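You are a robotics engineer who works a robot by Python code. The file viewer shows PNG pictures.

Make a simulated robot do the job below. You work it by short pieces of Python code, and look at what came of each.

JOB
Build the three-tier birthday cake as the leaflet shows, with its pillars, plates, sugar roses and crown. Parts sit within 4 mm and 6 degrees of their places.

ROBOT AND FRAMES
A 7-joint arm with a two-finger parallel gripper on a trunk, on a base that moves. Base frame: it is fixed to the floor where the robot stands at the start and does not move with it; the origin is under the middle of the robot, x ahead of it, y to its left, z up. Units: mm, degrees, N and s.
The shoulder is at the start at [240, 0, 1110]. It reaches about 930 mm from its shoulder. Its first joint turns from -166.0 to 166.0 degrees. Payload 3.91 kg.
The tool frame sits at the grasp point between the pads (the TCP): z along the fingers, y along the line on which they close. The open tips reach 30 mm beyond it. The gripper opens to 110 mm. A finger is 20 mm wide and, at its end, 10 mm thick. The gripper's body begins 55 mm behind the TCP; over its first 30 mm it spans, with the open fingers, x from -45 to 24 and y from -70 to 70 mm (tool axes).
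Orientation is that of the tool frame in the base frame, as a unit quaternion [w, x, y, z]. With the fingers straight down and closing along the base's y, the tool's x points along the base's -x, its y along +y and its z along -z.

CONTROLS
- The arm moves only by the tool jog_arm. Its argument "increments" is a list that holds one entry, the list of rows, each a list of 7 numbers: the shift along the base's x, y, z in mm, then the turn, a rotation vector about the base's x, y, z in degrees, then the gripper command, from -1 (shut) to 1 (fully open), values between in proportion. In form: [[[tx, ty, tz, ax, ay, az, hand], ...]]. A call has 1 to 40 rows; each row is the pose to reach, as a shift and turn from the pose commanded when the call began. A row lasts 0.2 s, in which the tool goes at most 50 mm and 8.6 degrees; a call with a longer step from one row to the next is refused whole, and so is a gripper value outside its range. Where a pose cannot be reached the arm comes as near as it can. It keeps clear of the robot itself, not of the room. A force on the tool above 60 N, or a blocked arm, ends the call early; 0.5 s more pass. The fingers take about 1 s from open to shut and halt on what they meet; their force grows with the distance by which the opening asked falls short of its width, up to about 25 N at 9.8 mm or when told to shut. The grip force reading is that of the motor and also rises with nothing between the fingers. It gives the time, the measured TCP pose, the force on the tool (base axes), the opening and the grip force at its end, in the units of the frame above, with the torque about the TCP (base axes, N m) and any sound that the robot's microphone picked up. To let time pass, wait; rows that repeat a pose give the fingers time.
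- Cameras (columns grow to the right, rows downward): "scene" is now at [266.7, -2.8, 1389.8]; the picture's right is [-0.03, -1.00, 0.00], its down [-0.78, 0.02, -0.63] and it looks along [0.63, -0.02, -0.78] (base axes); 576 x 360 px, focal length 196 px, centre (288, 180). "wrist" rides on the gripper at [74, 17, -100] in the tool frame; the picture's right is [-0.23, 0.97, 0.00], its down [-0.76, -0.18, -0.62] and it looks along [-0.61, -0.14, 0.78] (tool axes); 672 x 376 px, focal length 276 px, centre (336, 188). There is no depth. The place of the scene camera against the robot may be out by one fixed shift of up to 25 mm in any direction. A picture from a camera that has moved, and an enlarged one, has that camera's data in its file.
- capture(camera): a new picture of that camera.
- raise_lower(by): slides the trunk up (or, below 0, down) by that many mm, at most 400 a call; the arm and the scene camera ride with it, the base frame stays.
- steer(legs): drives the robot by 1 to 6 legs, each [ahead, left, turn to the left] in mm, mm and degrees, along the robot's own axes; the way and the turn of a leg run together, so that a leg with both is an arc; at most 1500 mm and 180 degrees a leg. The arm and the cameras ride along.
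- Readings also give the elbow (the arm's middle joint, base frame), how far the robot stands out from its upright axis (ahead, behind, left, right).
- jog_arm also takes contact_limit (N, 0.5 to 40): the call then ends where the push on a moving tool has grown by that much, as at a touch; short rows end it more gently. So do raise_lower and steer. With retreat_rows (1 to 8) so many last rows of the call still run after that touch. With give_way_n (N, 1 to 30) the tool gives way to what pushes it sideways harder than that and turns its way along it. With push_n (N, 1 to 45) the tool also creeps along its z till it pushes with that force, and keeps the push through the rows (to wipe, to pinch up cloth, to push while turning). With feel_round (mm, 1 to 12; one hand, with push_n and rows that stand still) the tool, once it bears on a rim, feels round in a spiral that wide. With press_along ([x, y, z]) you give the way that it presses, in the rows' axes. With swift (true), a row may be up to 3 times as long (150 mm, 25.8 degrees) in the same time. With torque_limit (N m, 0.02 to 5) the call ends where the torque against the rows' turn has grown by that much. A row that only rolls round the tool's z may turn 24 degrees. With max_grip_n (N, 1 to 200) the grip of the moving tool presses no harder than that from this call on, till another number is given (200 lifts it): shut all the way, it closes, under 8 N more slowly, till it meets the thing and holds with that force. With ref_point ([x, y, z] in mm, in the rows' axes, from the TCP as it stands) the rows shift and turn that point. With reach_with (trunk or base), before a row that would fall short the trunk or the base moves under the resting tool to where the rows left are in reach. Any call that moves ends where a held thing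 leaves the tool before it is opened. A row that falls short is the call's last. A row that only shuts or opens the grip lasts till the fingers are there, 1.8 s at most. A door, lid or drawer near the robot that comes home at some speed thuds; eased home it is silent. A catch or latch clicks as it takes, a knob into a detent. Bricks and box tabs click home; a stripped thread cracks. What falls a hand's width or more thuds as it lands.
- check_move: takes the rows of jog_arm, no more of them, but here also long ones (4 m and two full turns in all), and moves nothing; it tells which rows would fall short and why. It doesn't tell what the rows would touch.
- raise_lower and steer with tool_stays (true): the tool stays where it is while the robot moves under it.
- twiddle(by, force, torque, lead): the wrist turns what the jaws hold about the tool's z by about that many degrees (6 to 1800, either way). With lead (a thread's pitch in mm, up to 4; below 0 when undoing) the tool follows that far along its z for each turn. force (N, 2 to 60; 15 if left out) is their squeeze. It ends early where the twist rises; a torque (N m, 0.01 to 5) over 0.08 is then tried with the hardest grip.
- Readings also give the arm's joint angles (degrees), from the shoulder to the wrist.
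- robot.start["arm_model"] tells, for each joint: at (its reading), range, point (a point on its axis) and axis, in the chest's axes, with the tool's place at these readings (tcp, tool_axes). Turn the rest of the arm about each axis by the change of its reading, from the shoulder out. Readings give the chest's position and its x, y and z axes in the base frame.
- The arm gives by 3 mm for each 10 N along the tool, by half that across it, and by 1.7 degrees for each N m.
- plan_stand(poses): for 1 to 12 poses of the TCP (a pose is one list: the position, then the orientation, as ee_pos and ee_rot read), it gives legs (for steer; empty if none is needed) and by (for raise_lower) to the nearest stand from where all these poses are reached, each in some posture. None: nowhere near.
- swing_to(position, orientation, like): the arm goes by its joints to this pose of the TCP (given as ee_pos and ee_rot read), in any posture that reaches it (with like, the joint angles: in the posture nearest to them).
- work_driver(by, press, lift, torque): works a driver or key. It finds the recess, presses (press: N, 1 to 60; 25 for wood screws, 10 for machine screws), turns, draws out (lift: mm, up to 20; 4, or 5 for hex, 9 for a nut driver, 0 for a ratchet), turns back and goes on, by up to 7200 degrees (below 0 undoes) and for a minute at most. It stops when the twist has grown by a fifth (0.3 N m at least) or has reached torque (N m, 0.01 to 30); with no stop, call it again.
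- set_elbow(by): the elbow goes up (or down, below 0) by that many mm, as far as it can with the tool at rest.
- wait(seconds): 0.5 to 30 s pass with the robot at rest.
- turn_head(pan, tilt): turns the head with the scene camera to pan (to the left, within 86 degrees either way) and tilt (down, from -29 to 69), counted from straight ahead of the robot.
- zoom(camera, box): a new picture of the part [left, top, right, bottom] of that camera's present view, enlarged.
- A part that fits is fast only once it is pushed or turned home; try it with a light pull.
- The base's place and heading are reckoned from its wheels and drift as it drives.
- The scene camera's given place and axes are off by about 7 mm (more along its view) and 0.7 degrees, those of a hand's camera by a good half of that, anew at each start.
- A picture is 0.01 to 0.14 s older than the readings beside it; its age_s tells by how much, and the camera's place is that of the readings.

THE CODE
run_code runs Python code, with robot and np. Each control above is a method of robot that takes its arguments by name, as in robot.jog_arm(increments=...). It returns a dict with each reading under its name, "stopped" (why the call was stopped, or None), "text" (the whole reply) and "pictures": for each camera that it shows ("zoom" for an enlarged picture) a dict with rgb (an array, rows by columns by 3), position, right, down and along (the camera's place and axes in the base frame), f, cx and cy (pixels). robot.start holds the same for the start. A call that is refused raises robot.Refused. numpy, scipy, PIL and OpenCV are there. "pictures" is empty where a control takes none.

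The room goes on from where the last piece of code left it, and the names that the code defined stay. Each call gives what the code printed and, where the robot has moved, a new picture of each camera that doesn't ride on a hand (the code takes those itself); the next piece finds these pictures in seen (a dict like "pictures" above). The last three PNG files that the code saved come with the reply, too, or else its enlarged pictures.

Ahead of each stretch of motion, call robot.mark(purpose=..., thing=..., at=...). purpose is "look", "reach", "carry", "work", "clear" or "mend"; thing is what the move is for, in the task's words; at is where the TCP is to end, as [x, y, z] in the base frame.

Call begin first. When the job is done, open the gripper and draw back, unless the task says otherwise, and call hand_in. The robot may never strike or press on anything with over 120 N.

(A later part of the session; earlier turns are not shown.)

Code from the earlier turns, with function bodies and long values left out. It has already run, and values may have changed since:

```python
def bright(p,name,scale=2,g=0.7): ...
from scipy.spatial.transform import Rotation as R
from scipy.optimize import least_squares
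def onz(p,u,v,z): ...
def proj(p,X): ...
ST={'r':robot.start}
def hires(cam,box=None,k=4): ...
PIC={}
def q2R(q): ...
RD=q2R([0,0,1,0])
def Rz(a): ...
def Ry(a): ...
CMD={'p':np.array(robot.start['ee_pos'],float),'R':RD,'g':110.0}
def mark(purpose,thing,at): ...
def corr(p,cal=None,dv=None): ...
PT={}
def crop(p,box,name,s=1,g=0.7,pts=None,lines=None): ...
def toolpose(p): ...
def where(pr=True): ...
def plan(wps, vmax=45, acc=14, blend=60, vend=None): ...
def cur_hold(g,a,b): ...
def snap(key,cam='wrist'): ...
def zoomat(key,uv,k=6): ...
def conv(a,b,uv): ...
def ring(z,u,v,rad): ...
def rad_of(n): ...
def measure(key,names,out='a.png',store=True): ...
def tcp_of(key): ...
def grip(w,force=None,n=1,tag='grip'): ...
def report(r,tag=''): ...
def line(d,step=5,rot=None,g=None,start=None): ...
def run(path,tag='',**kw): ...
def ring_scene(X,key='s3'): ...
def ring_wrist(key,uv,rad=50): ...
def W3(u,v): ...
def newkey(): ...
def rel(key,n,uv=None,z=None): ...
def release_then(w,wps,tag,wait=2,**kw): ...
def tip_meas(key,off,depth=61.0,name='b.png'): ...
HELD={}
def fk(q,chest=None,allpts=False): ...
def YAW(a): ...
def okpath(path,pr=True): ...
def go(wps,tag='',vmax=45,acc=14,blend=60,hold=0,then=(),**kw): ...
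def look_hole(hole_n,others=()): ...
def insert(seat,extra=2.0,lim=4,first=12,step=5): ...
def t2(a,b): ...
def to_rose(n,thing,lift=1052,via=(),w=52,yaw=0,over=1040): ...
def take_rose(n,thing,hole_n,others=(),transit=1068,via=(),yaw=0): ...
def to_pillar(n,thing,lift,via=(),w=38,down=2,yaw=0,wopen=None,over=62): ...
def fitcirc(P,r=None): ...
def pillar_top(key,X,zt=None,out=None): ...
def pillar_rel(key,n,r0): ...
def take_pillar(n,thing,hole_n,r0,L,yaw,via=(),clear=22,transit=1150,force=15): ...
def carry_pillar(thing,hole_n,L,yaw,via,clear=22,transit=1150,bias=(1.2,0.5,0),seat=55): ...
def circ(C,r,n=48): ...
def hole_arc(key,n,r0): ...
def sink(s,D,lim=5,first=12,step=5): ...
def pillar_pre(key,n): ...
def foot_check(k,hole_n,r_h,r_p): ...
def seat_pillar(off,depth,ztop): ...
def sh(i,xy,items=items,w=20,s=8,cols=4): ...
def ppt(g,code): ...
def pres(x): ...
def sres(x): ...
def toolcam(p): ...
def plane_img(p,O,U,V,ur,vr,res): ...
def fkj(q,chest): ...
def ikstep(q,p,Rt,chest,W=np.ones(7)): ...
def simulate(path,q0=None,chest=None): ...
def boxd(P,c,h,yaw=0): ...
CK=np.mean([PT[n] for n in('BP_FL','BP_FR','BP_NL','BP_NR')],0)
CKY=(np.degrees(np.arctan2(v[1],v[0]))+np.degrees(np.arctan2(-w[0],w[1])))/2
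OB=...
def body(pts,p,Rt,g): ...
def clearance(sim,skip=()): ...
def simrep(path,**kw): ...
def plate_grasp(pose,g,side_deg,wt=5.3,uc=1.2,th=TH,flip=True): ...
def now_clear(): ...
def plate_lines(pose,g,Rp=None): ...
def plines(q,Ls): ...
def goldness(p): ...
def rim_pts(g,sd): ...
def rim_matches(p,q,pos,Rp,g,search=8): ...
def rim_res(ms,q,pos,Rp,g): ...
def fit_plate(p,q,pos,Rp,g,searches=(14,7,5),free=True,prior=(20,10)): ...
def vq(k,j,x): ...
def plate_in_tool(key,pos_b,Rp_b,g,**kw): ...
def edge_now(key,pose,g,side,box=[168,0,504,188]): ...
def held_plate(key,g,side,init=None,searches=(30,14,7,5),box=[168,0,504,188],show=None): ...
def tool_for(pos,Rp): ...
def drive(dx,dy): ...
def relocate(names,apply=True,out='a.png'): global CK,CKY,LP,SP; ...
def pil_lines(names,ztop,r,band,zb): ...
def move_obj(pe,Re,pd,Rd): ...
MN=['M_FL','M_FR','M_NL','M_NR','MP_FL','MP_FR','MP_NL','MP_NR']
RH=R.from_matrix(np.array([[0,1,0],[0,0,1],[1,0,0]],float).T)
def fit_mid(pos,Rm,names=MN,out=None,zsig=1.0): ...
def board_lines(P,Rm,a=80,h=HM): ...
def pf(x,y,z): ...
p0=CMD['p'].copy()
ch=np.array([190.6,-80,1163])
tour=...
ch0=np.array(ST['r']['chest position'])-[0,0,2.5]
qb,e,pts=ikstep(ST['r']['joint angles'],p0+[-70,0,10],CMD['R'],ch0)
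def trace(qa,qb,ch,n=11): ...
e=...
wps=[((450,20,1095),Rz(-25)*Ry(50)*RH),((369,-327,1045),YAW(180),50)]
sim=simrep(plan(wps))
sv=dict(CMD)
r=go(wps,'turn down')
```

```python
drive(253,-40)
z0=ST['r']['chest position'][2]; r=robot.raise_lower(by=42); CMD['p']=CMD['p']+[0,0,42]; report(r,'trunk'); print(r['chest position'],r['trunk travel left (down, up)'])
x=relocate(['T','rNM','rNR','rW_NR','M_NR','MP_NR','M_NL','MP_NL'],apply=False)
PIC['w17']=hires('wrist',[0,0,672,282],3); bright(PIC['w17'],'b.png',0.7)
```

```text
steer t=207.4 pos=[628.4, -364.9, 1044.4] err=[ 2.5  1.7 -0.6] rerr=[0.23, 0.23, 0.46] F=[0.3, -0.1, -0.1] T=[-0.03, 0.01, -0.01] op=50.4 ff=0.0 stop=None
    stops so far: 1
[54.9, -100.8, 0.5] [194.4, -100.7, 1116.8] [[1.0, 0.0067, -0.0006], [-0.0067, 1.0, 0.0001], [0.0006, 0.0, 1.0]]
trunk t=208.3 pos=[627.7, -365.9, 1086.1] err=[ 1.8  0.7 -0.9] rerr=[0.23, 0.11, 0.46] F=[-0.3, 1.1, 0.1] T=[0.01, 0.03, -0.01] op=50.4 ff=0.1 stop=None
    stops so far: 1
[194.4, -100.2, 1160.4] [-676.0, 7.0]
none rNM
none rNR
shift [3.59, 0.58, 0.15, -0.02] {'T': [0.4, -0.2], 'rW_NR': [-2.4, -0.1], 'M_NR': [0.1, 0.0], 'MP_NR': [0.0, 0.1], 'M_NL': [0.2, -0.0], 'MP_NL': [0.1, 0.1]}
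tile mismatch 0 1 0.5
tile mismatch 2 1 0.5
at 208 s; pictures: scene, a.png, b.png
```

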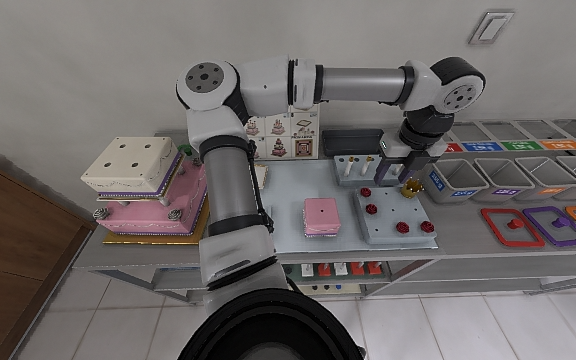

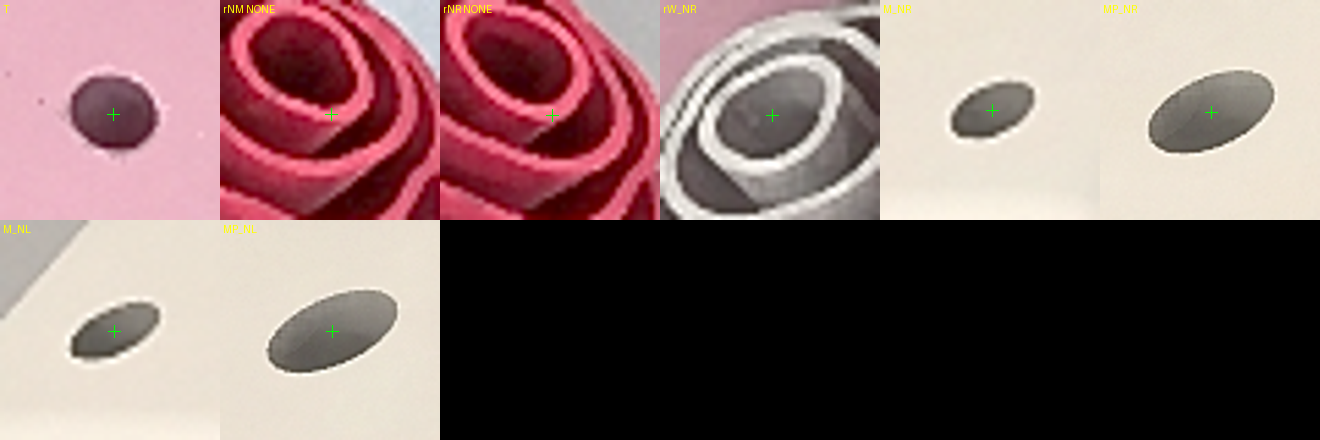

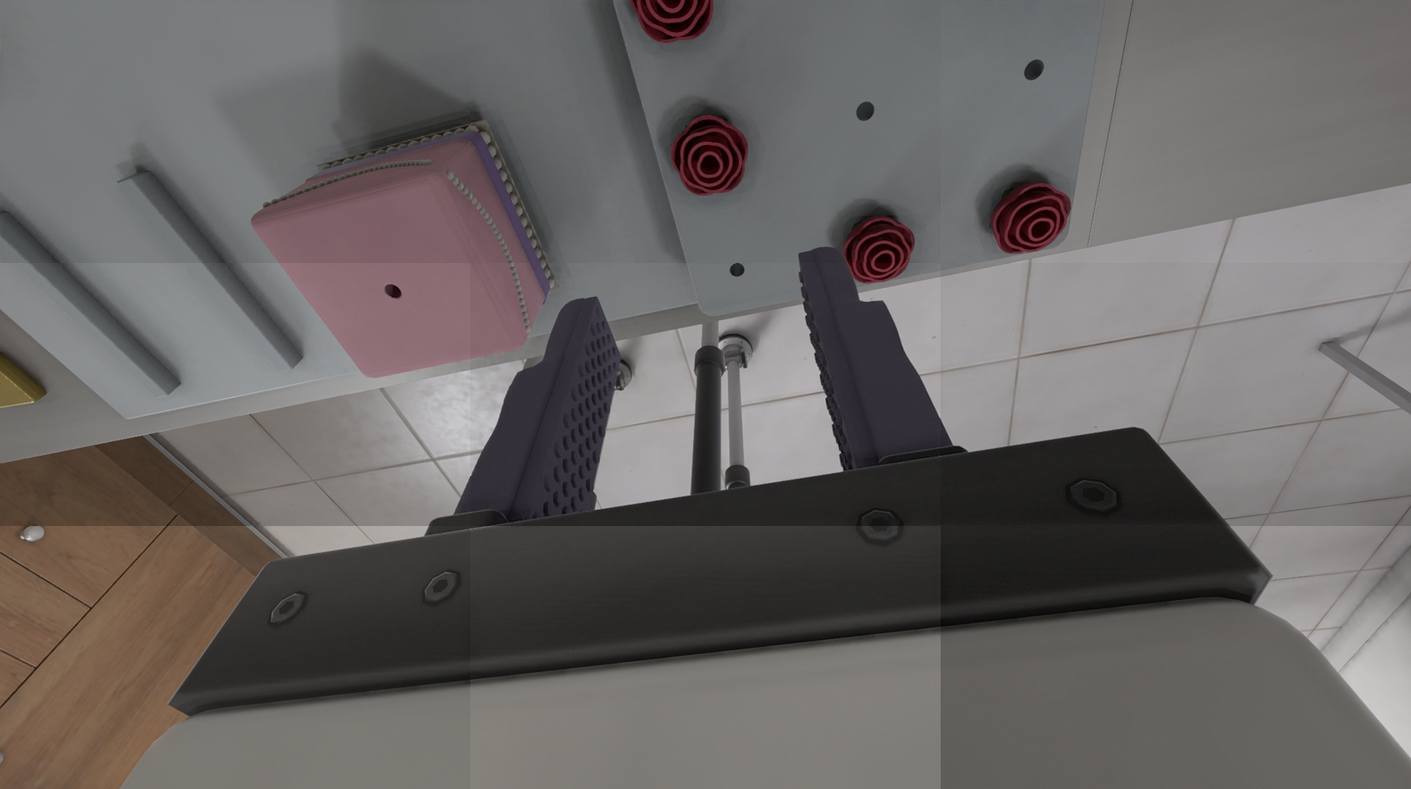

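```python
x=relocate(['T','M_NR','MP_NR','M_NL','MP_NL'],out=None); x=relocate(['T','rNM','rNR','M_NR','MP_NR','M_NL','MP_NL','M_FL','M_FR'],out=None)
MC=np.mean([PT[n] for n in MN],0); print(MC,CK,CKY)
CMD['p']=np.array(ST['r']['ee_pos'],float)+[-0.3,0,0.3]; CMD['R']=Rz(0.3)*YAW(180)
m=measure('w17',['rML','rNM','rNR','T'],None,store=False); t=toolpose(PIC['w17'])[0]
for n in m: d=rel('w17',n,m[n]); print(n,d,t+d-PT[n])
d=rel('w17','rML',m['rML']); tg=CMD['p']+d+[0,0,10.4]
go([(tg+[0,0,40],YAW(180)),(tg,)],'down',vmax=35,acc=10)
k=newkey(); snap(k); measure(k,['rML'],None); d=rel(k,'rML'); print('rose against tool',d)
```

```text
shift [3.57, 0.7, 0.13, -0.05] {'T': [0.1, -0.1], 'M_NR': [-0.1, -0.0], 'MP_NR': [-0.1, 0.1], 'M_NL': [0.1, -0.1], 'MP_NL': [0.0, 0.0]}
shift [0.08, -0.01, 0.02, -0.04] {'T': [0.2, -0.3], 'rNM': [0.3, 0.0], 'rNR': [-0.3, 0.2], 'M_NR': [-0.0, -0.1], 'MP_NR': [-0.1, 0.1], 'M_NL': [0.1, -0.1], 'MP_NL': [-0.0, 0.1], 'M_FL': [0.0, 0.0], 'M_FR': [-0.1, 0.0]}
[ 703.5  291.9 1089.3] [701.2 291.3 955.7] -2.266473686776836
rML [  -1.    -0.3 -151. ] [ 1.  -0.   0.4]
rNM [ -61.8  -70.4 -151. ] [1.6 0.3 0.4]
rNR [ -60.9 -139.7 -151. ] [1.9 0.7 0.4]
T [ -20.1  153.8 -135.3] [ 0.6 -0.7  0.4]
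down t=210.2 pos=[625.6, -367.2, 946.1] err=[-0.8 -1.   0.3] rerr=[0.34, 0.23, 0.46] F=[-0.2, -0.5, -0.4] T=[0.01, 0.0, -0.01] op=50.4 ff=0.0 stop=None
    stops so far: 1
    q [-19.5, 99.7, 97.2, 119.0, 84.6, 79.4, -98.4]
rose against tool [  0.9  -0.5 -10.7]
at 210 s; pictures: scene, 685_zoom.png, 686_zoom.png, 690_zoom.png
```

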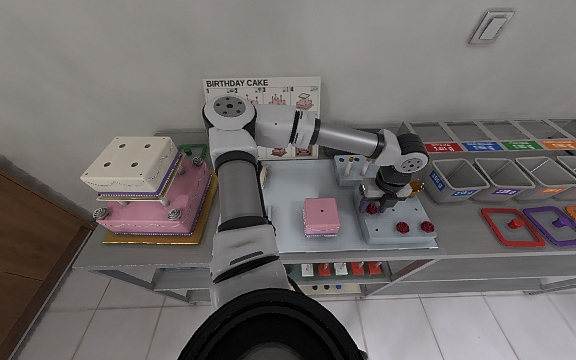

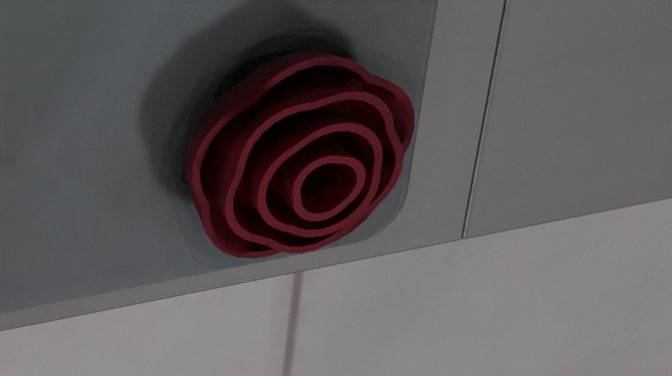

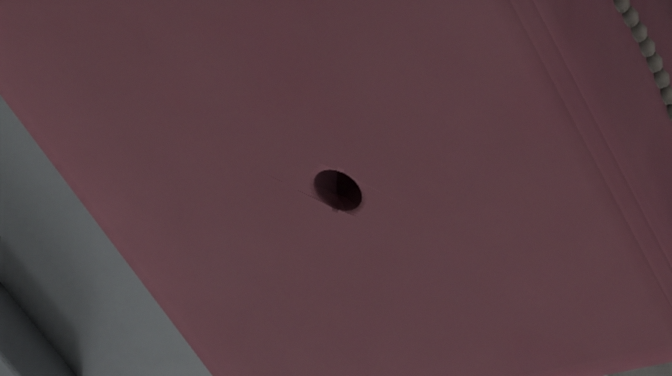

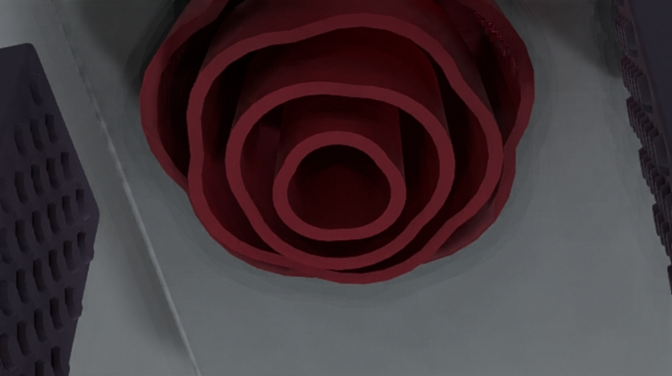

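```python
OB['midtier']=((*MC[:2],1064),(87,87,50),CKY); OB['bottom']=((*CK[:2],920),(118,118,60),CKY); OB.pop('plate',None); OB.pop('pillars',None)
def take_red(n,hole_n,others=(),transit=1200,yaw=180,thing='red sugar rose'):
    r=grip(0,12); k=newkey(); snap(k); m=measure(k,[n],None,store=False); d=rel(k,n,m[n]); print('held at',d); HELD['t']=CMD['R'].inv().apply(d)
    if not 29<r['opening']<35: raise RuntimeError('bad grip')
    d=YAW(yaw).apply(HELD['t']); h=PT[hole_n]; tg=np.r_[h[:2]-d[:2],h[2]+86]; p0=CMD['p'].copy()
    mark('carry',thing,np.r_[tg[:2],h[2]+33])
    mid=np.array([(p0[0]+tg[0])/2+10,-60,transit]); dirv=np.r_[tg[:2]-mid[:2],0]; dirv/=np.linalg.norm(dirv)
    wps=[(p0+[0,0,100],),(mid,),(np.r_[tg[:2],transit]-dirv*40,YAW(yaw)),(tg,)]
    print('   ',clearance(simulate(plan(wps,blend=55)))[:3])
    go(wps,'carry',blend=55,then=[(tg-[0,0,56],None)])
    return look_hole(hole_n,others)
k=take_red('rML','M_FL',['MP_FL','MP_FR','M_FR'])
PIC['w18']=hires('wrist',[0,0,672,282],3); bright(PIC['w18'],'c.png',0.7)
```

```text
grip t=211.8 pos=[625.9, -367.2, 946.2] err=[-0.5 -1.   0.4] rerr=[0.34, 0.23, 0.11] F=[0.2, 0.3, -0.1] T=[0.04, -0.01, -0.02] op=31.4 ff=9.9 stop=None
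    mean force: [0.08, 0.08, 0.0] | stops so far: 1
held at [  0.1   0.1 -11.3]
    [((50.4, 0), ('body', 'roses')), ((70.5, 0), ('body', 'top')), ((72.7, 0), ('wrist', 'roses'))]
carry t=216.8 pos=[770.9, 355.3, 1176.5] err=[0.2 1.  1.3] rerr=[0.34, 0.23, 0.11] F=[0.5, -0.2, 0.0] T=[0.01, -0.03, 0.01] op=31.4 ff=10.1 stop=None
    stops so far: 1
    q [-66.1, 106.9, 82.4, 43.9, 83.7, 107.4, 20.5]
hole against tool [ -2.3  -0.  -87.5] shift needed [-2.5 -0.1] hole at [ 769.1  354.5 1089.4] [ 770.8  354.4 1089.2]
tile mismatch 0 1 0.5
tile mismatch 2 1 0.5
at 217 s; pictures: scene, a.png, b.png, c.png
```

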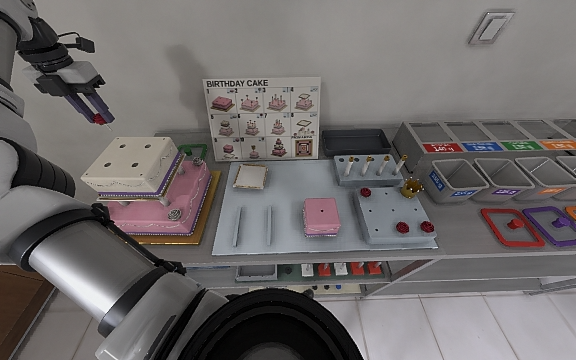

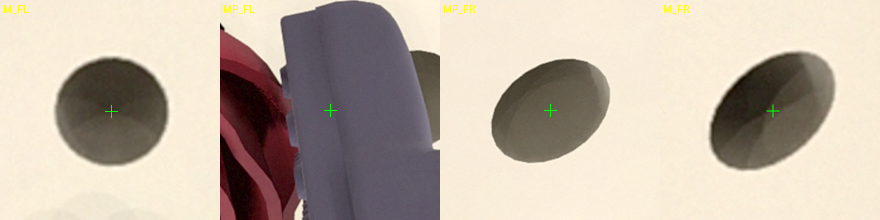

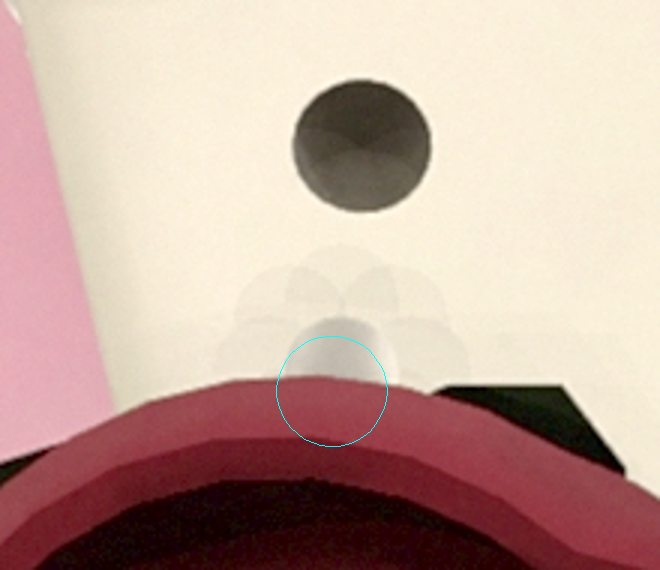

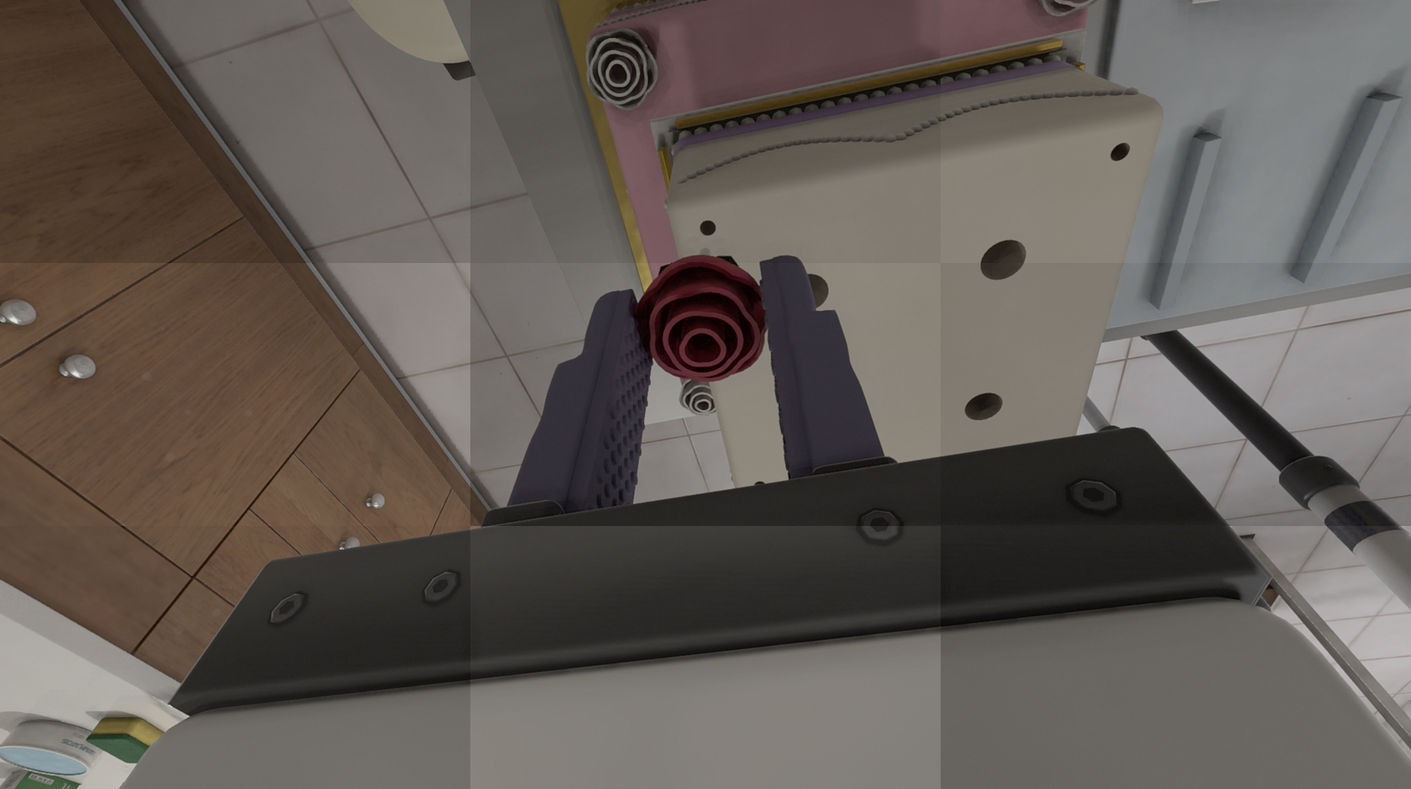

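```python
m=measure('w18',['rW_FL','rW_NL','M_FL','M_FR','MP_FR','MP_NR'],'a.png',store=False); q=corr(PIC['w18'])
for n in m: print(n,np.round(onz(q,*m[n],PT[n][2])-PT[n],2)[:2].tolist())
# free fit of the heights from the hole pattern
ns=['M_FL','M_FR','MP_FR','MP_NR']; f=lambda x:np.concatenate([(proj(q,MC+x[:3]+Rz(x[3]).apply(PT[n]-MC))-m[n]) for n in ns]); s=least_squares(f,np.zeros(4)); print(np.round(s.x,2),np.round(s.fun,1))
HELD['d']=HELD['d']+[0.65,-0.2,0]
e=insert(33)
```

```text
rW_FL [-0.61, 1.54]
rW_NL [-1.08, 0.74]
M_FL [-1.79, 0.13]
M_FR [-1.9, -0.5]
MP_FR [-1.74, -0.4]
MP_NR [-2.08, -0.33]
[-1.4 -0.   0.8  0. ] [ 0.3 -0.1 -0.1 -0.6 -0.3  0.6  0.   0.2]
insert t=218.7 pos=[766.5, 354.3, 1153.1] err=[-1.1 -0.2  0. ] rerr=[0.34, 0.23, 0.11] F=[0.5, 0.8, 0.3] T=[0.01, 0.0, -0.03] op=31.4 ff=10.2 stop=stopped in row 7: the force on the tool changed by as much as was asked; th
    stops so far: 1
went down 23.4 of expected 54.5
at 219 s; pictures: scene, a.png
```

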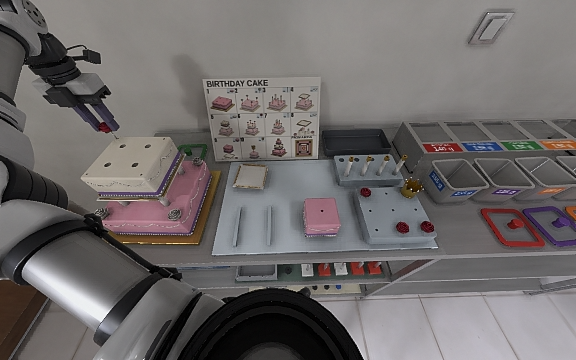

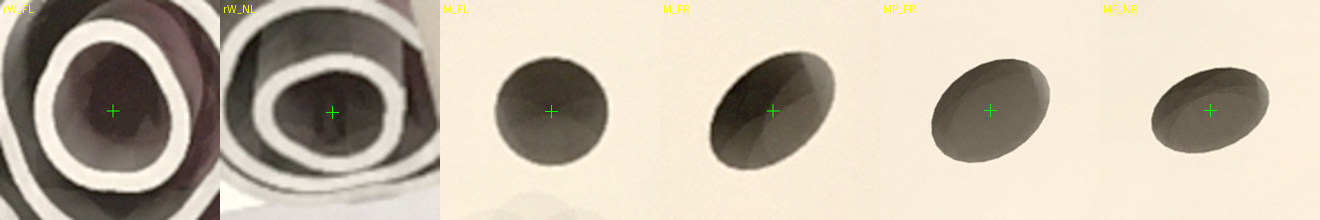

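```python
k=newkey(); snap(k); m=measure(k,['M_FR','MP_FR'],None,store=False); q=corr(PIC[k]); t,Rt=toolpose(PIC[k])
sh_=np.mean([onz(q,*m[n],1090.0+(t[2]-PIC[k]['ee_pos'][2])/2)-PT[n] for n in m],0); tip=t+Rt.apply(HELD['t']*[1,1,0]+[0.65,0.2,61]); print(sh_,'hole-tip',PT['M_FL']+sh_-tip)
tip_meas(k,RD.apply(HELD['t']+[0.65,0.3,0]),name='b.png')
snap('sx','scene'); qs=corr(PIC['sx']); z=zoomat('sx',proj(qs,PT['M_FL'])); u=conv(qs,z,proj(qs,PT['M_FL'])); crop(z,(u[0]-50,u[1]-50,u[0]+50,u[1]+30),'a.png',8)
```

```text
[-1.   1.   1.6] hole-tip [ 2.1 -0.1 -3. ]
at 219 s; pictures: b.png, a.png
```

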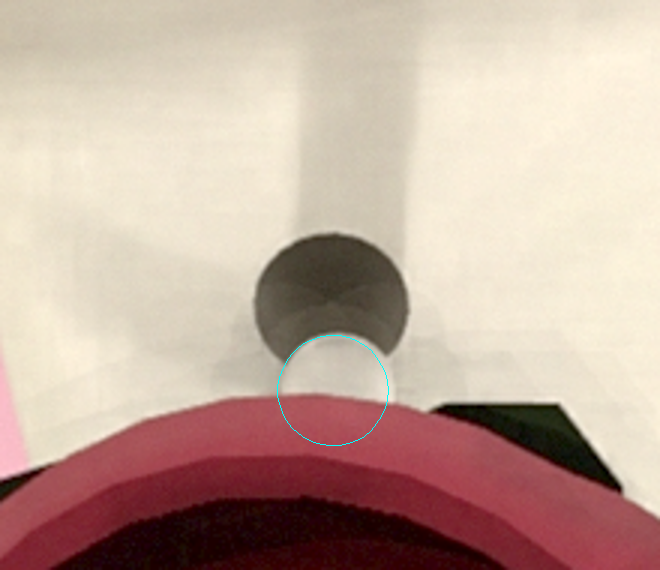

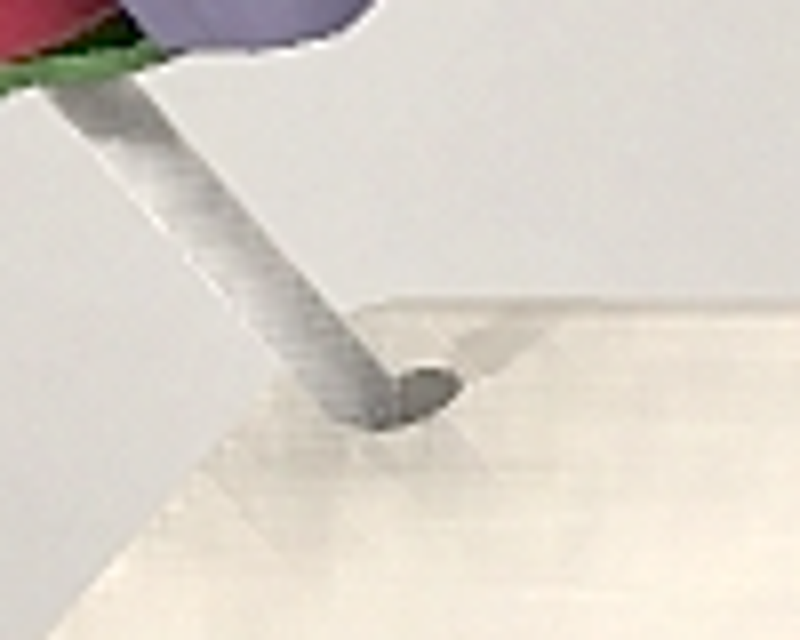

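```python
mark('mend','red sugar rose',PT['M_FL']+[0,0,33])
run(line([1.0,0,2.5],3)+line([1.2,0,0],3,start=CMD['p']+[1.0,0,2.5]),'shift')
k=newkey(); snap(k); m=measure(k,['M_FR','MP_FR'],None,store=False); q=corr(PIC[k]); t,Rt=toolpose(PIC[k])
sh_=np.mean([onz(q,*m[n],1090.0+(t[2]-PIC[k]['ee_pos'][2])/2)-PT[n] for n in m],0); tip=t+Rt.apply(HELD['t']*[1,1,0]+[0.65,0.2,61]); print(sh_,'hole-tip',PT['M_FL']+sh_-tip)
tip_meas(k,RD.apply(HELD['t']+[0.65,0.3,0]),name='b.png')
```

```text
shift t=219.4 pos=[769.6, 354.8, 1156.9] err=[-0.2  0.3  1.3] rerr=[0.34, 0.23, 0.11] F=[-0.7, -0.6, 0.5] T=[-0.01, -0.03, -0.02] op=31.4 ff=10.3 stop=None
    stops so far: 1
[-1.1 -0.4  0.7] hole-tip [-0.8 -0.1 -6. ]
at 219 s; pictures: scene, b.png
```

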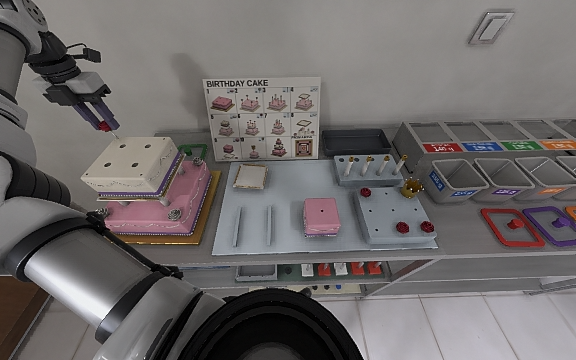

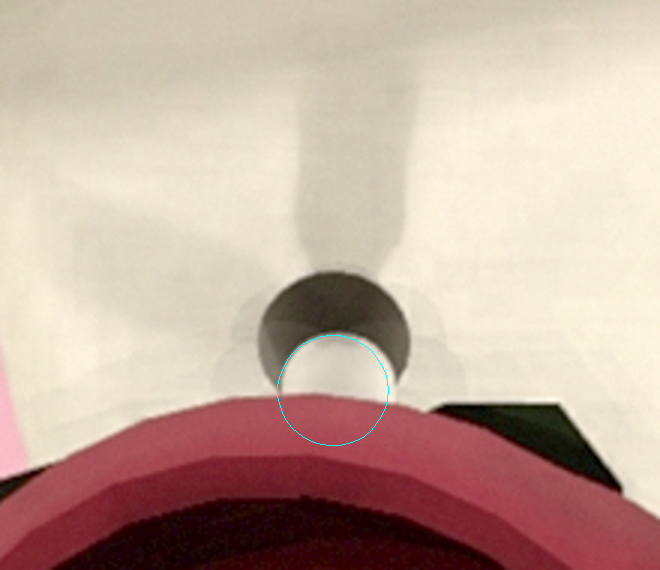

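```python
mark('carry','red sugar rose',PT['M_FL']+[0,0,33])
z0=ST['r']['ee_pos'][2]; r=run(line([0,0,-35.5],4),'insert',contact_limit=4); print(z0-r['ee_pos'][2])
snap('i1'); z=zoomat('i1',(334,150),3); bright(z,'a.png',1.2)
```

```text
insert t=222.0 pos=[769.5, 353.8, 1124.1] err=[-0.3 -0.7  0. ] rerr=[0.34, 0.23, 0.11] F=[-0.6, -0.1, 1.0] T=[0.02, 0.0, -0.02] op=31.4 ff=10.4 stop=stopped in row 9: the force on the tool changed by as much as was asked; th
    stops so far: 1
32.80000000000018
at 222 s; pictures: scene, a.png
```

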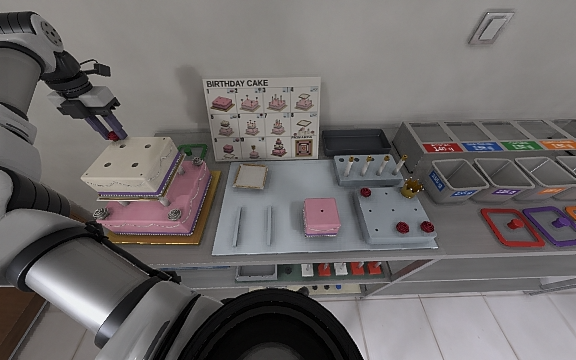

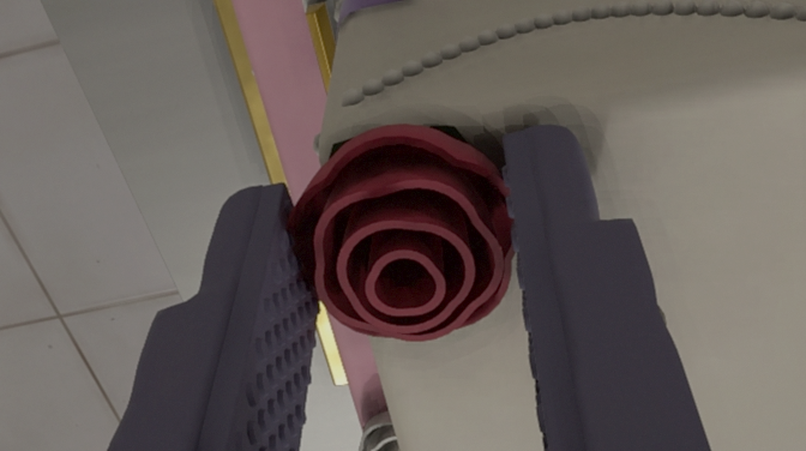

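```python
for n in MN: PT[n]=np.r_[PT[n][:2]+[-1.2,0],1090.0]
MC=np.mean([PT[n] for n in MN],0)
for n in ('rFL','rNM','rNR'): PT[n]=PT[n]+[0.8,0,0]
def to_red(n,lift=1188,thing='red sugar rose'):
    tg=np.r_[PT[n][:2],PT[n][2]+10.4]+[0.3,0.5,0]; p0=CMD['p'].copy()
    mark('clear',thing,np.r_[p0[:2],lift]); grip(50,tag='open'); mark('reach',thing,tg)
    wps=[(np.r_[p0[:2],lift],),(np.array([(p0[0]+tg[0])/2+10,-20,lift]),),(np.r_[tg[:2],1050],YAW(180)),(tg,)]
    print('   ',clearance(simulate(plan(wps,blend=45)))[:3])
    go(wps,'to '+n,blend=45)
    k=newkey(); snap(k); measure(k,[n],None); d=rel(k,n); print('rose against tool',d); return k,d
def take_red(n,hole_n,others=(),transit=1200,yaw=180,thing='red sugar rose'):
    r=grip(0,12); k=newkey(); snap(k); m=measure(k,[n],None,store=False); d=rel(k,n,m[n]); print('held at',d); HELD['t']=CMD['R'].inv().apply(d)
    if not 29<r['opening']<35: raise RuntimeError('bad grip')
    d=YAW(yaw).apply(HELD['t']); h=PT[hole_n]; tg=np.r_[h[:2]-d[:2],h[2]+79]; p0=CMD['p'].copy()
    mark('carry',thing,np.r_[tg[:2],h[2]+33])
    mid=np.array([(p0[0]+tg[0])/2+10,-60,transit]); dirv=np.r_[tg[:2]-mid[:2],0]; dirv/=np.linalg.norm(dirv)
    wps=[(p0+[0,0,100],),(mid,),(np.r_[tg[:2],transit]-dirv*30,YAW(yaw)),(tg,)]
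    go(wps,'carry',blend=55,then=[(tg-[0,0,50],None)])
    return look_hole(hole_n,others)
k,d=to_red('rFL')
if abs(d[1])<1.7 and abs(d[0])<3: k=take_red('rFL','M_NL')
```

```text
open t=222.7 pos=[769.6, 353.7, 1124.1] err=[-0.2 -0.8  0. ] rerr=[0.34, 0.23, 0.11] F=[0.2, -0.8, 0.0] T=[0.03, -0.01, -0.05] op=50.6 ff=0.0 stop=None
    mean force: [-0.2, -0.07, 0.39] | stops so far: 1
    [((39.9, 23), ('body', 'roses')), ((42.9, 23), ('cam', 'thin')), ((58.8, 23), ('body', 'thin'))]
to rFL t=228.0 pos=[689.2, -363.8, 944.2] err=[-0.2  1.  -1.7] rerr=[0.34, 0.23, 0.11] F=[-0.7, 1.0, 0.0] T=[-0.02, 0.01, -0.02] op=50.6 ff=0.0 stop=None
    stops so far: 1
    q [-18.9, 101.5, 99.9, 108.8, 81.9, 77.4, -87.7]
rose against tool [-0.1 -1.2 -9.2]
grip t=229.4 pos=[689.1, -363.9, 944.3] err=[-0.3  0.9 -1.6] rerr=[0.34, 0.23, 0.11] F=[-0.2, 0.3, -0.3] T=[0.02, 0.03, 0.03] op=31.5 ff=11.5 stop=None
    mean force: [-0.08, 0.06, 0.14] | stops so far: 1
held at [-0.  -0.1 -9.3]
carry t=234.5 pos=[640.1, 360.4, 1168.3] err=[ 0.3  1.2 -0.7] rerr=[0.46, 0.23, 0.11] F=[0.3, 0.2, -0.2] T=[0.02, -0.01, 0.0] op=31.5 ff=11.4 stop=None
    stops so far: 1
    q [-92.5, 106.9, 78.5, 75.8, 76.4, 105.0, 13.6]
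hole against tool [  0.2  -0.7 -78.7] shift needed [ 0.2 -0.6] hole at [ 639.2  359.2 1090.4] [ 639.8  359.1 1090. ]
at 235 s; pictures: scene, a.png, b.png
```

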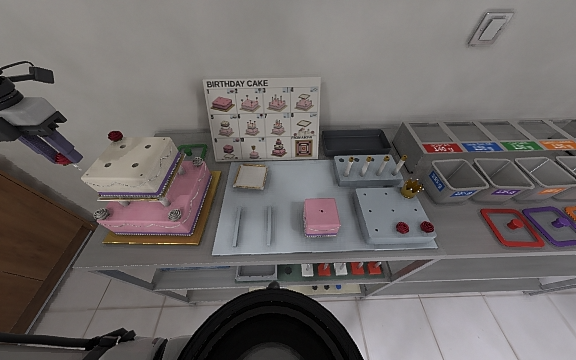

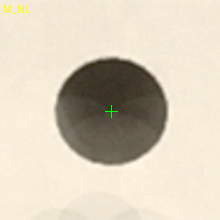

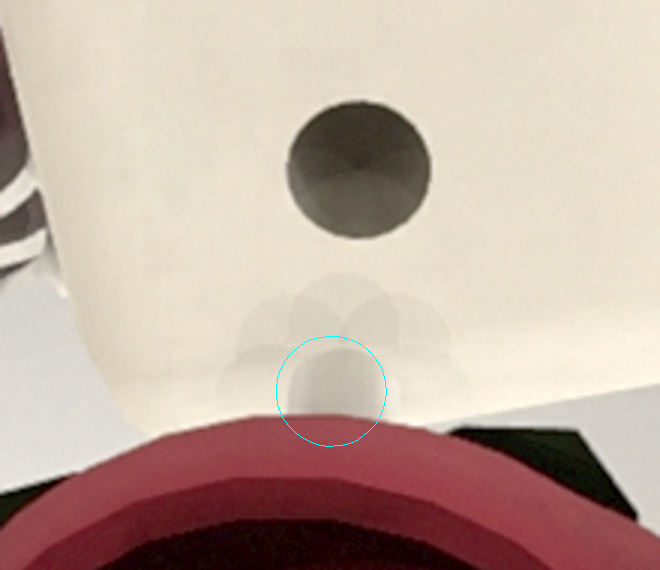

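```python
def seat_red(adj=(0.3,-0.35)):
    HELD['d']=HELD['d']+[adj[0],adj[1],0]; return insert(HELD['t'][2]+22.8,first=8,step=4.5)
e=seat_red((0,-0.4))
if abs(e)<2.5:
    k,d=to_red('rNM')
    if abs(d[1])<1.7 and abs(d[0])<3: k=take_red('rNM','M_FR')
```

```text
insert t=237.7 pos=[638.5, 360.8, 1122.2] err=[-1.6  1.7  0. ] rerr=[0.23, 0.11, 0.11] F=[0.0, -0.8, 1.2] T=[0.01, 0.01, -0.03] op=31.5 ff=10.7 stop=stopped in row 12: the force on the tool changed by as much as was asked; t
    stops so far: 1
went down 46.1 of expected 46.6
open t=238.4 pos=[638.5, 360.8, 1122.2] err=[-1.6  1.7  0. ] rerr=[0.23, 0.11, 0.11] F=[-0.3, -0.4, 0.1] T=[0.0, 0.0, -0.03] op=49.5 ff=0.1 stop=None
    mean force: [0.44, 0.08, 0.47] | stops so far: 1
    [((39.8, 25), ('body', 'roses')), ((62.1, 25), ('wrist', 'roses')), ((70.8, 25), ('cam', 'roses'))]
to rNM t=244.0 pos=[565.6, -435.0, 946.4] err=[-0.9  1.1  0.6] rerr=[0.23, 0.11, 0.11] F=[0.4, -0.6, -0.5] T=[0.0, -0.02, 0.04] op=49.5 ff=0.1 stop=None
    stops so far: 1
    q [-6.0, 102.9, 99.4, 117.5, 82.4, 76.1, -109.2]
rose against tool [ -0.2  -1.3 -10.8]
grip t=245.7 pos=[565.7, -435.1, 945.9] err=[-0.8  1.   0.1] rerr=[0.23, 0.11, 0.11] F=[-0.1, -0.3, 0.1] T=[-0.02, 0.0, 0.0] op=31.5 ff=11.8 stop=None
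    mean force: [0.09, -0.03, -0.12] | stops so far: 1
held at [ -0.4  -0.2 -10.4]
carry t=250.6 pos=[764.0, 225.0, 1169.5] err=[-1.4  0.3  0.5] rerr=[0.46, 0.23, 0.11] F=[0.7, 0.6, 0.2] T=[0.0, -0.01, -0.03] op=31.5 ff=12.2 stop=None
    stops so far: 1
    q [-74.4, 106.9, 78.2, 76.6, 76.1, 105.2, -5.3]
hole against tool [  0.8  -0.  -80.2] shift needed [1.2 0.1] hole at [ 765.7  224.7 1090.7] [ 764.9  224.5 1090. ]
at 251 s; pictures: scene, a.png, b.png
```

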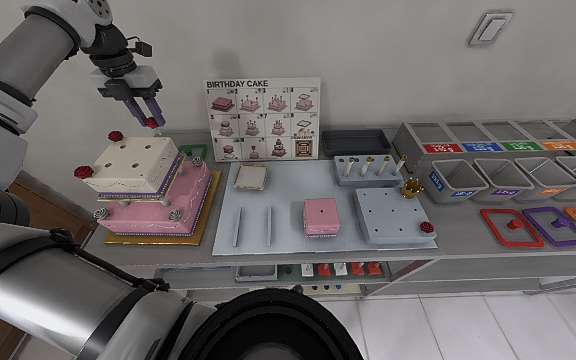

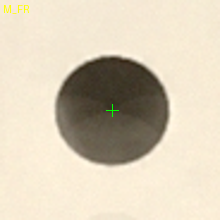

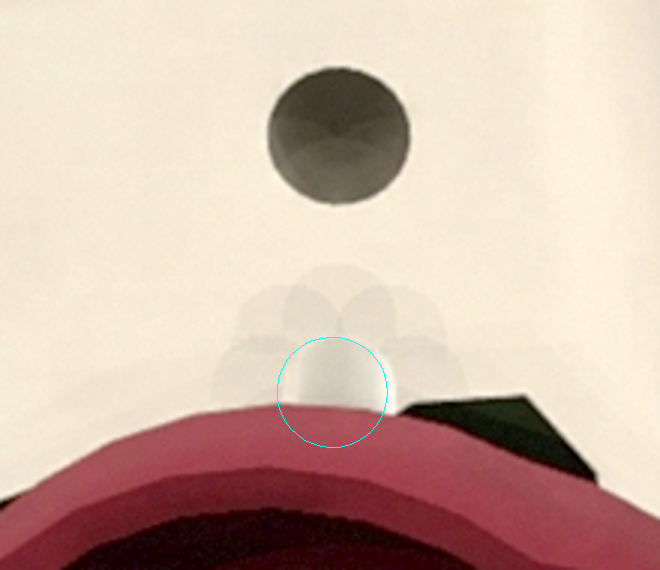

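```python
e=seat_red((0.3,-0.3))
if abs(e)<2.5:
    PT['rNR']=PT['rNR']+[0,-0.7,0]
    k,d=to_red('rNR')
    if abs(d[1])<1.7 and abs(d[0])<3: k=take_red('rNR','M_NR')
```

```text
insert t=253.7 pos=[766.9, 224.7, 1124.2] err=[ 0.6 -0.4  0. ] rerr=[0.46, 0.23, 0.11] F=[0.1, -0.3, 0.7] T=[0.0, -0.05, -0.02] op=31.5 ff=12.8 stop=stopped in row 12: the force on the tool changed by as much as was asked; t
    stops so far: 1
went down 45.3 of expected 47.0
open t=254.5 pos=[766.9, 224.7, 1124.1] err=[ 0.6 -0.4 -0.1] rerr=[0.46, 0.23, 0.11] F=[0.2, 0.6, -0.1] T=[0.0, -0.02, 0.0] op=49.6 ff=0.1 stop=None
    mean force: [-0.14, 0.19, 0.24] | stops so far: 1
    [((39.9, 24), ('body', 'roses')), ((62.1, 24), ('wrist', 'roses')), ((70.9, 24), ('cam', 'roses'))]
to rNR t=260.0 pos=[567.4, -505.7, 946.8] err=[0.4 0.8 0.9] rerr=[0.34, 0.11, 0.11] F=[-0.2, 0.1, 1.2] T=[-0.01, 0.0, 0.0] op=49.6 ff=0.1 stop=None
    stops so far: 1
    q [5.0, 101.6, 100.7, 105.8, 81.2, 77.0, -108.4]
rose against tool [ -0.3  -0.7 -10.9]
grip t=261.9 pos=[567.2, -505.8, 946.3] err=[0.2 0.7 0.4] rerr=[0.34, 0.11, 0.11] F=[0.8, -0.5, -0.3] T=[-0.01, -0.03, 0.01] op=31.1 ff=12.1 stop=None
    mean force: [-0.02, 0.01, -0.1] | stops so far: 1
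held at [ -0.2  -0.1 -10.4]
carry t=266.9 pos=[635.0, 228.5, 1170.5] err=[-0.3 -0.9  1.5] rerr=[0.34, 0.11, 0.11] F=[0.0, -0.8, 0.8] T=[0.02, -0.01, 0.01] op=31.1 ff=11.9 stop=None
    stops so far: 1
    q [-96.4, 106.9, 72.4, 99.5, 70.1, 104.0, -7.8]
hole against tool [ -0.3  -1.1 -79.9] shift needed [-0.1 -1. ] hole at [ 634.8  229.2 1089.4] [ 635.1  229.3 1090. ]
at 267 s; pictures: scene, a.png, b.png
```

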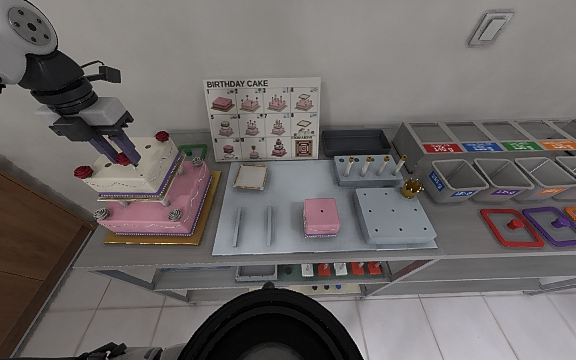

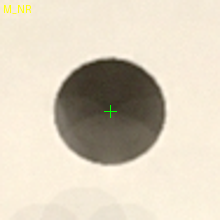

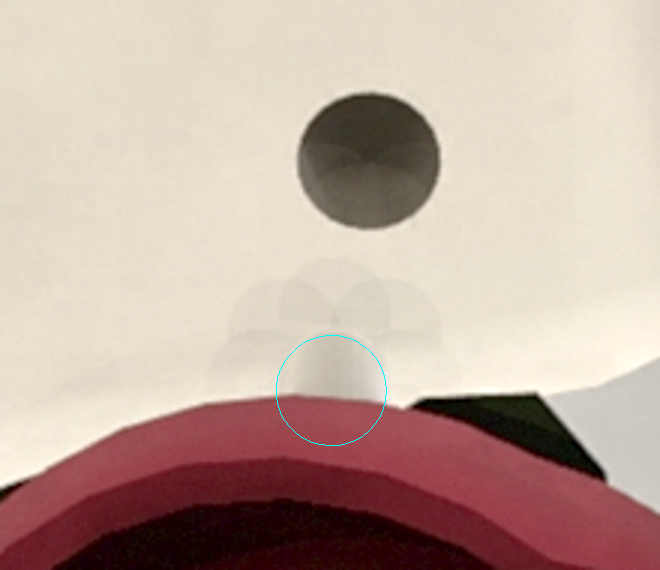

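```python
e=seat_red((0.2,-0.2))
print({n:PT[n] for n in('PM1','PM2','PM3','PM4')})
def to_thin(n,lift,wopen=30):
    tg=PT[n]+[0.3,0,6]; p0=CMD['p'].copy(); thing='thin pillar'
    mark('clear',thing,np.r_[p0[:2],lift]); grip(wopen,tag='open'); mark('reach',thing,tg)
    wps=[(np.r_[p0[:2],lift],),(np.array([(p0[0]+tg[0])/2+10,0,lift]),None,32),(tg+[0,0,75],YAW(180)),(tg,)]
    print('   ',clearance(simulate(plan(wps,blend=45)))[:3])
    go(wps,'to '+n,blend=40)
    k=newkey(); snap(k); return k
if abs(e)<2.5:
    k=to_thin('PM1',1190,50); d=pillar_pre(k,'PM1'); pillar_top(k,PT['PM1'],out='a.png')
```

```text
insert t=270.0 pos=[633.7, 228.0, 1124.0] err=[-1.3 -0.5  0. ] rerr=[0.34, 0.11, 0.11] F=[0.4, -0.1, 0.1] T=[0.02, 0.01, -0.01] op=31.1 ff=11.9 stop=stopped in row 12: the force on the tool changed by as much as was asked; t
    stops so far: 1
went down 46.5 of expected 46.7
{'PM1': array([ 779.8, -324.4,  988.3]), 'PM2': array([ 780.7, -382.7,  987.9]), 'PM3': array([ 781.6, -440.9,  987.9]), 'PM4': array([ 782.5, -499.2,  987.9])}
open t=270.8 pos=[633.7, 228.0, 1124.0] err=[-1.3 -0.5  0. ] rerr=[0.34, 0.11, 0.11] F=[0.4, 0.1, 0.2] T=[-0.01, 0.01, 0.0] op=50.0 ff=0.0 stop=None
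    mean force: [0.14, 0.18, 0.34] | stops so far: 1
    [((60.3, 19), ('body', 'thin')), ((75.5, 0), ('body', 'midtier')), ((82.6, 19), ('wrist', 'thin'))]
to PM1 t=275.2 pos=[779.6, -324.8, 993.7] err=[-0.5 -0.4 -0.6] rerr=[0.34, 0.23, 0.23] F=[0.2, -1.0, 0.2] T=[0.01, 0.0, -0.04] op=31.8 ff=0.0 stop=None
    stops so far: 1
    q [-22.1, 102.5, 96.5, 95.3, 77.9, 82.9, -71.5]
top against tool [-2.4 -0.1 -5.5] 6.97 0.04
at 275 s; pictures: scene, a.png
```

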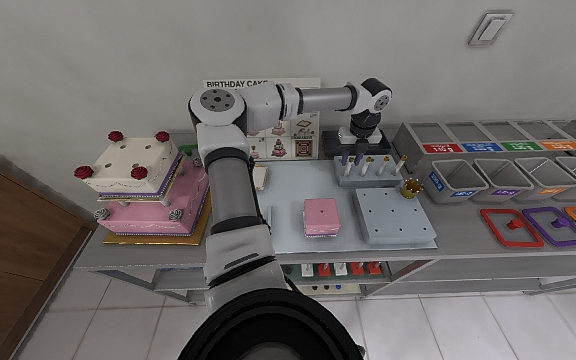

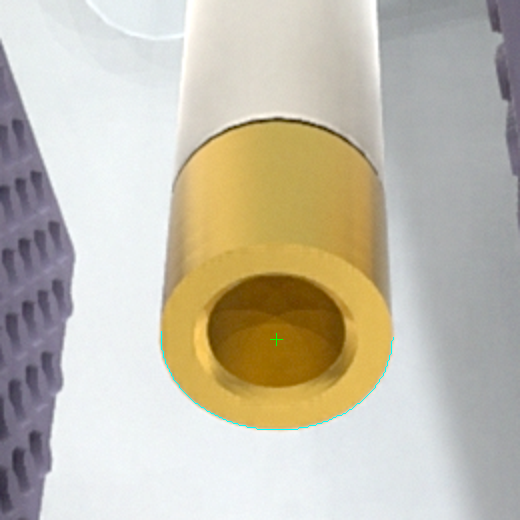

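```python
PIC['s15']=hires('scene',[320,130,416,190],6); PIC['w19']=hires('wrist',[168,0,672,282],4); qs=corr(PIC['s15']); qw=corr(PIC['w19'])
L=pil_lines(['PM1','PM2','PM3','PM4'],988,7,14,901.3)
crop(PIC['s15'],(50,100,576,330),'a.png',2.4,lines=plines(qs,L)); crop(PIC['w19'],(400,0,2016,1000),'b.png',0.8,lines=plines(qw,L))
for n in('PM1','PM2','PM3'):
    try: d,rr,sd,uv=pillar_top(k,PT[n]); print(n,d+toolpose(PIC[k])[0]-PT[n],rr,sd)
    except Exception as ex: print(n,ex)
```

```text
PM1 [-3.  -0.2  0.1] 6.973239608087027 0.037111071658367405
PM2 [-3.4 -0.5  0.1] 7.236698227260172 0.051802685462162226
PM3 [-3.9 -1.1  0.1] 7.139644826649656 0.048506246098386385
at 275 s; pictures: a.png, b.png
```

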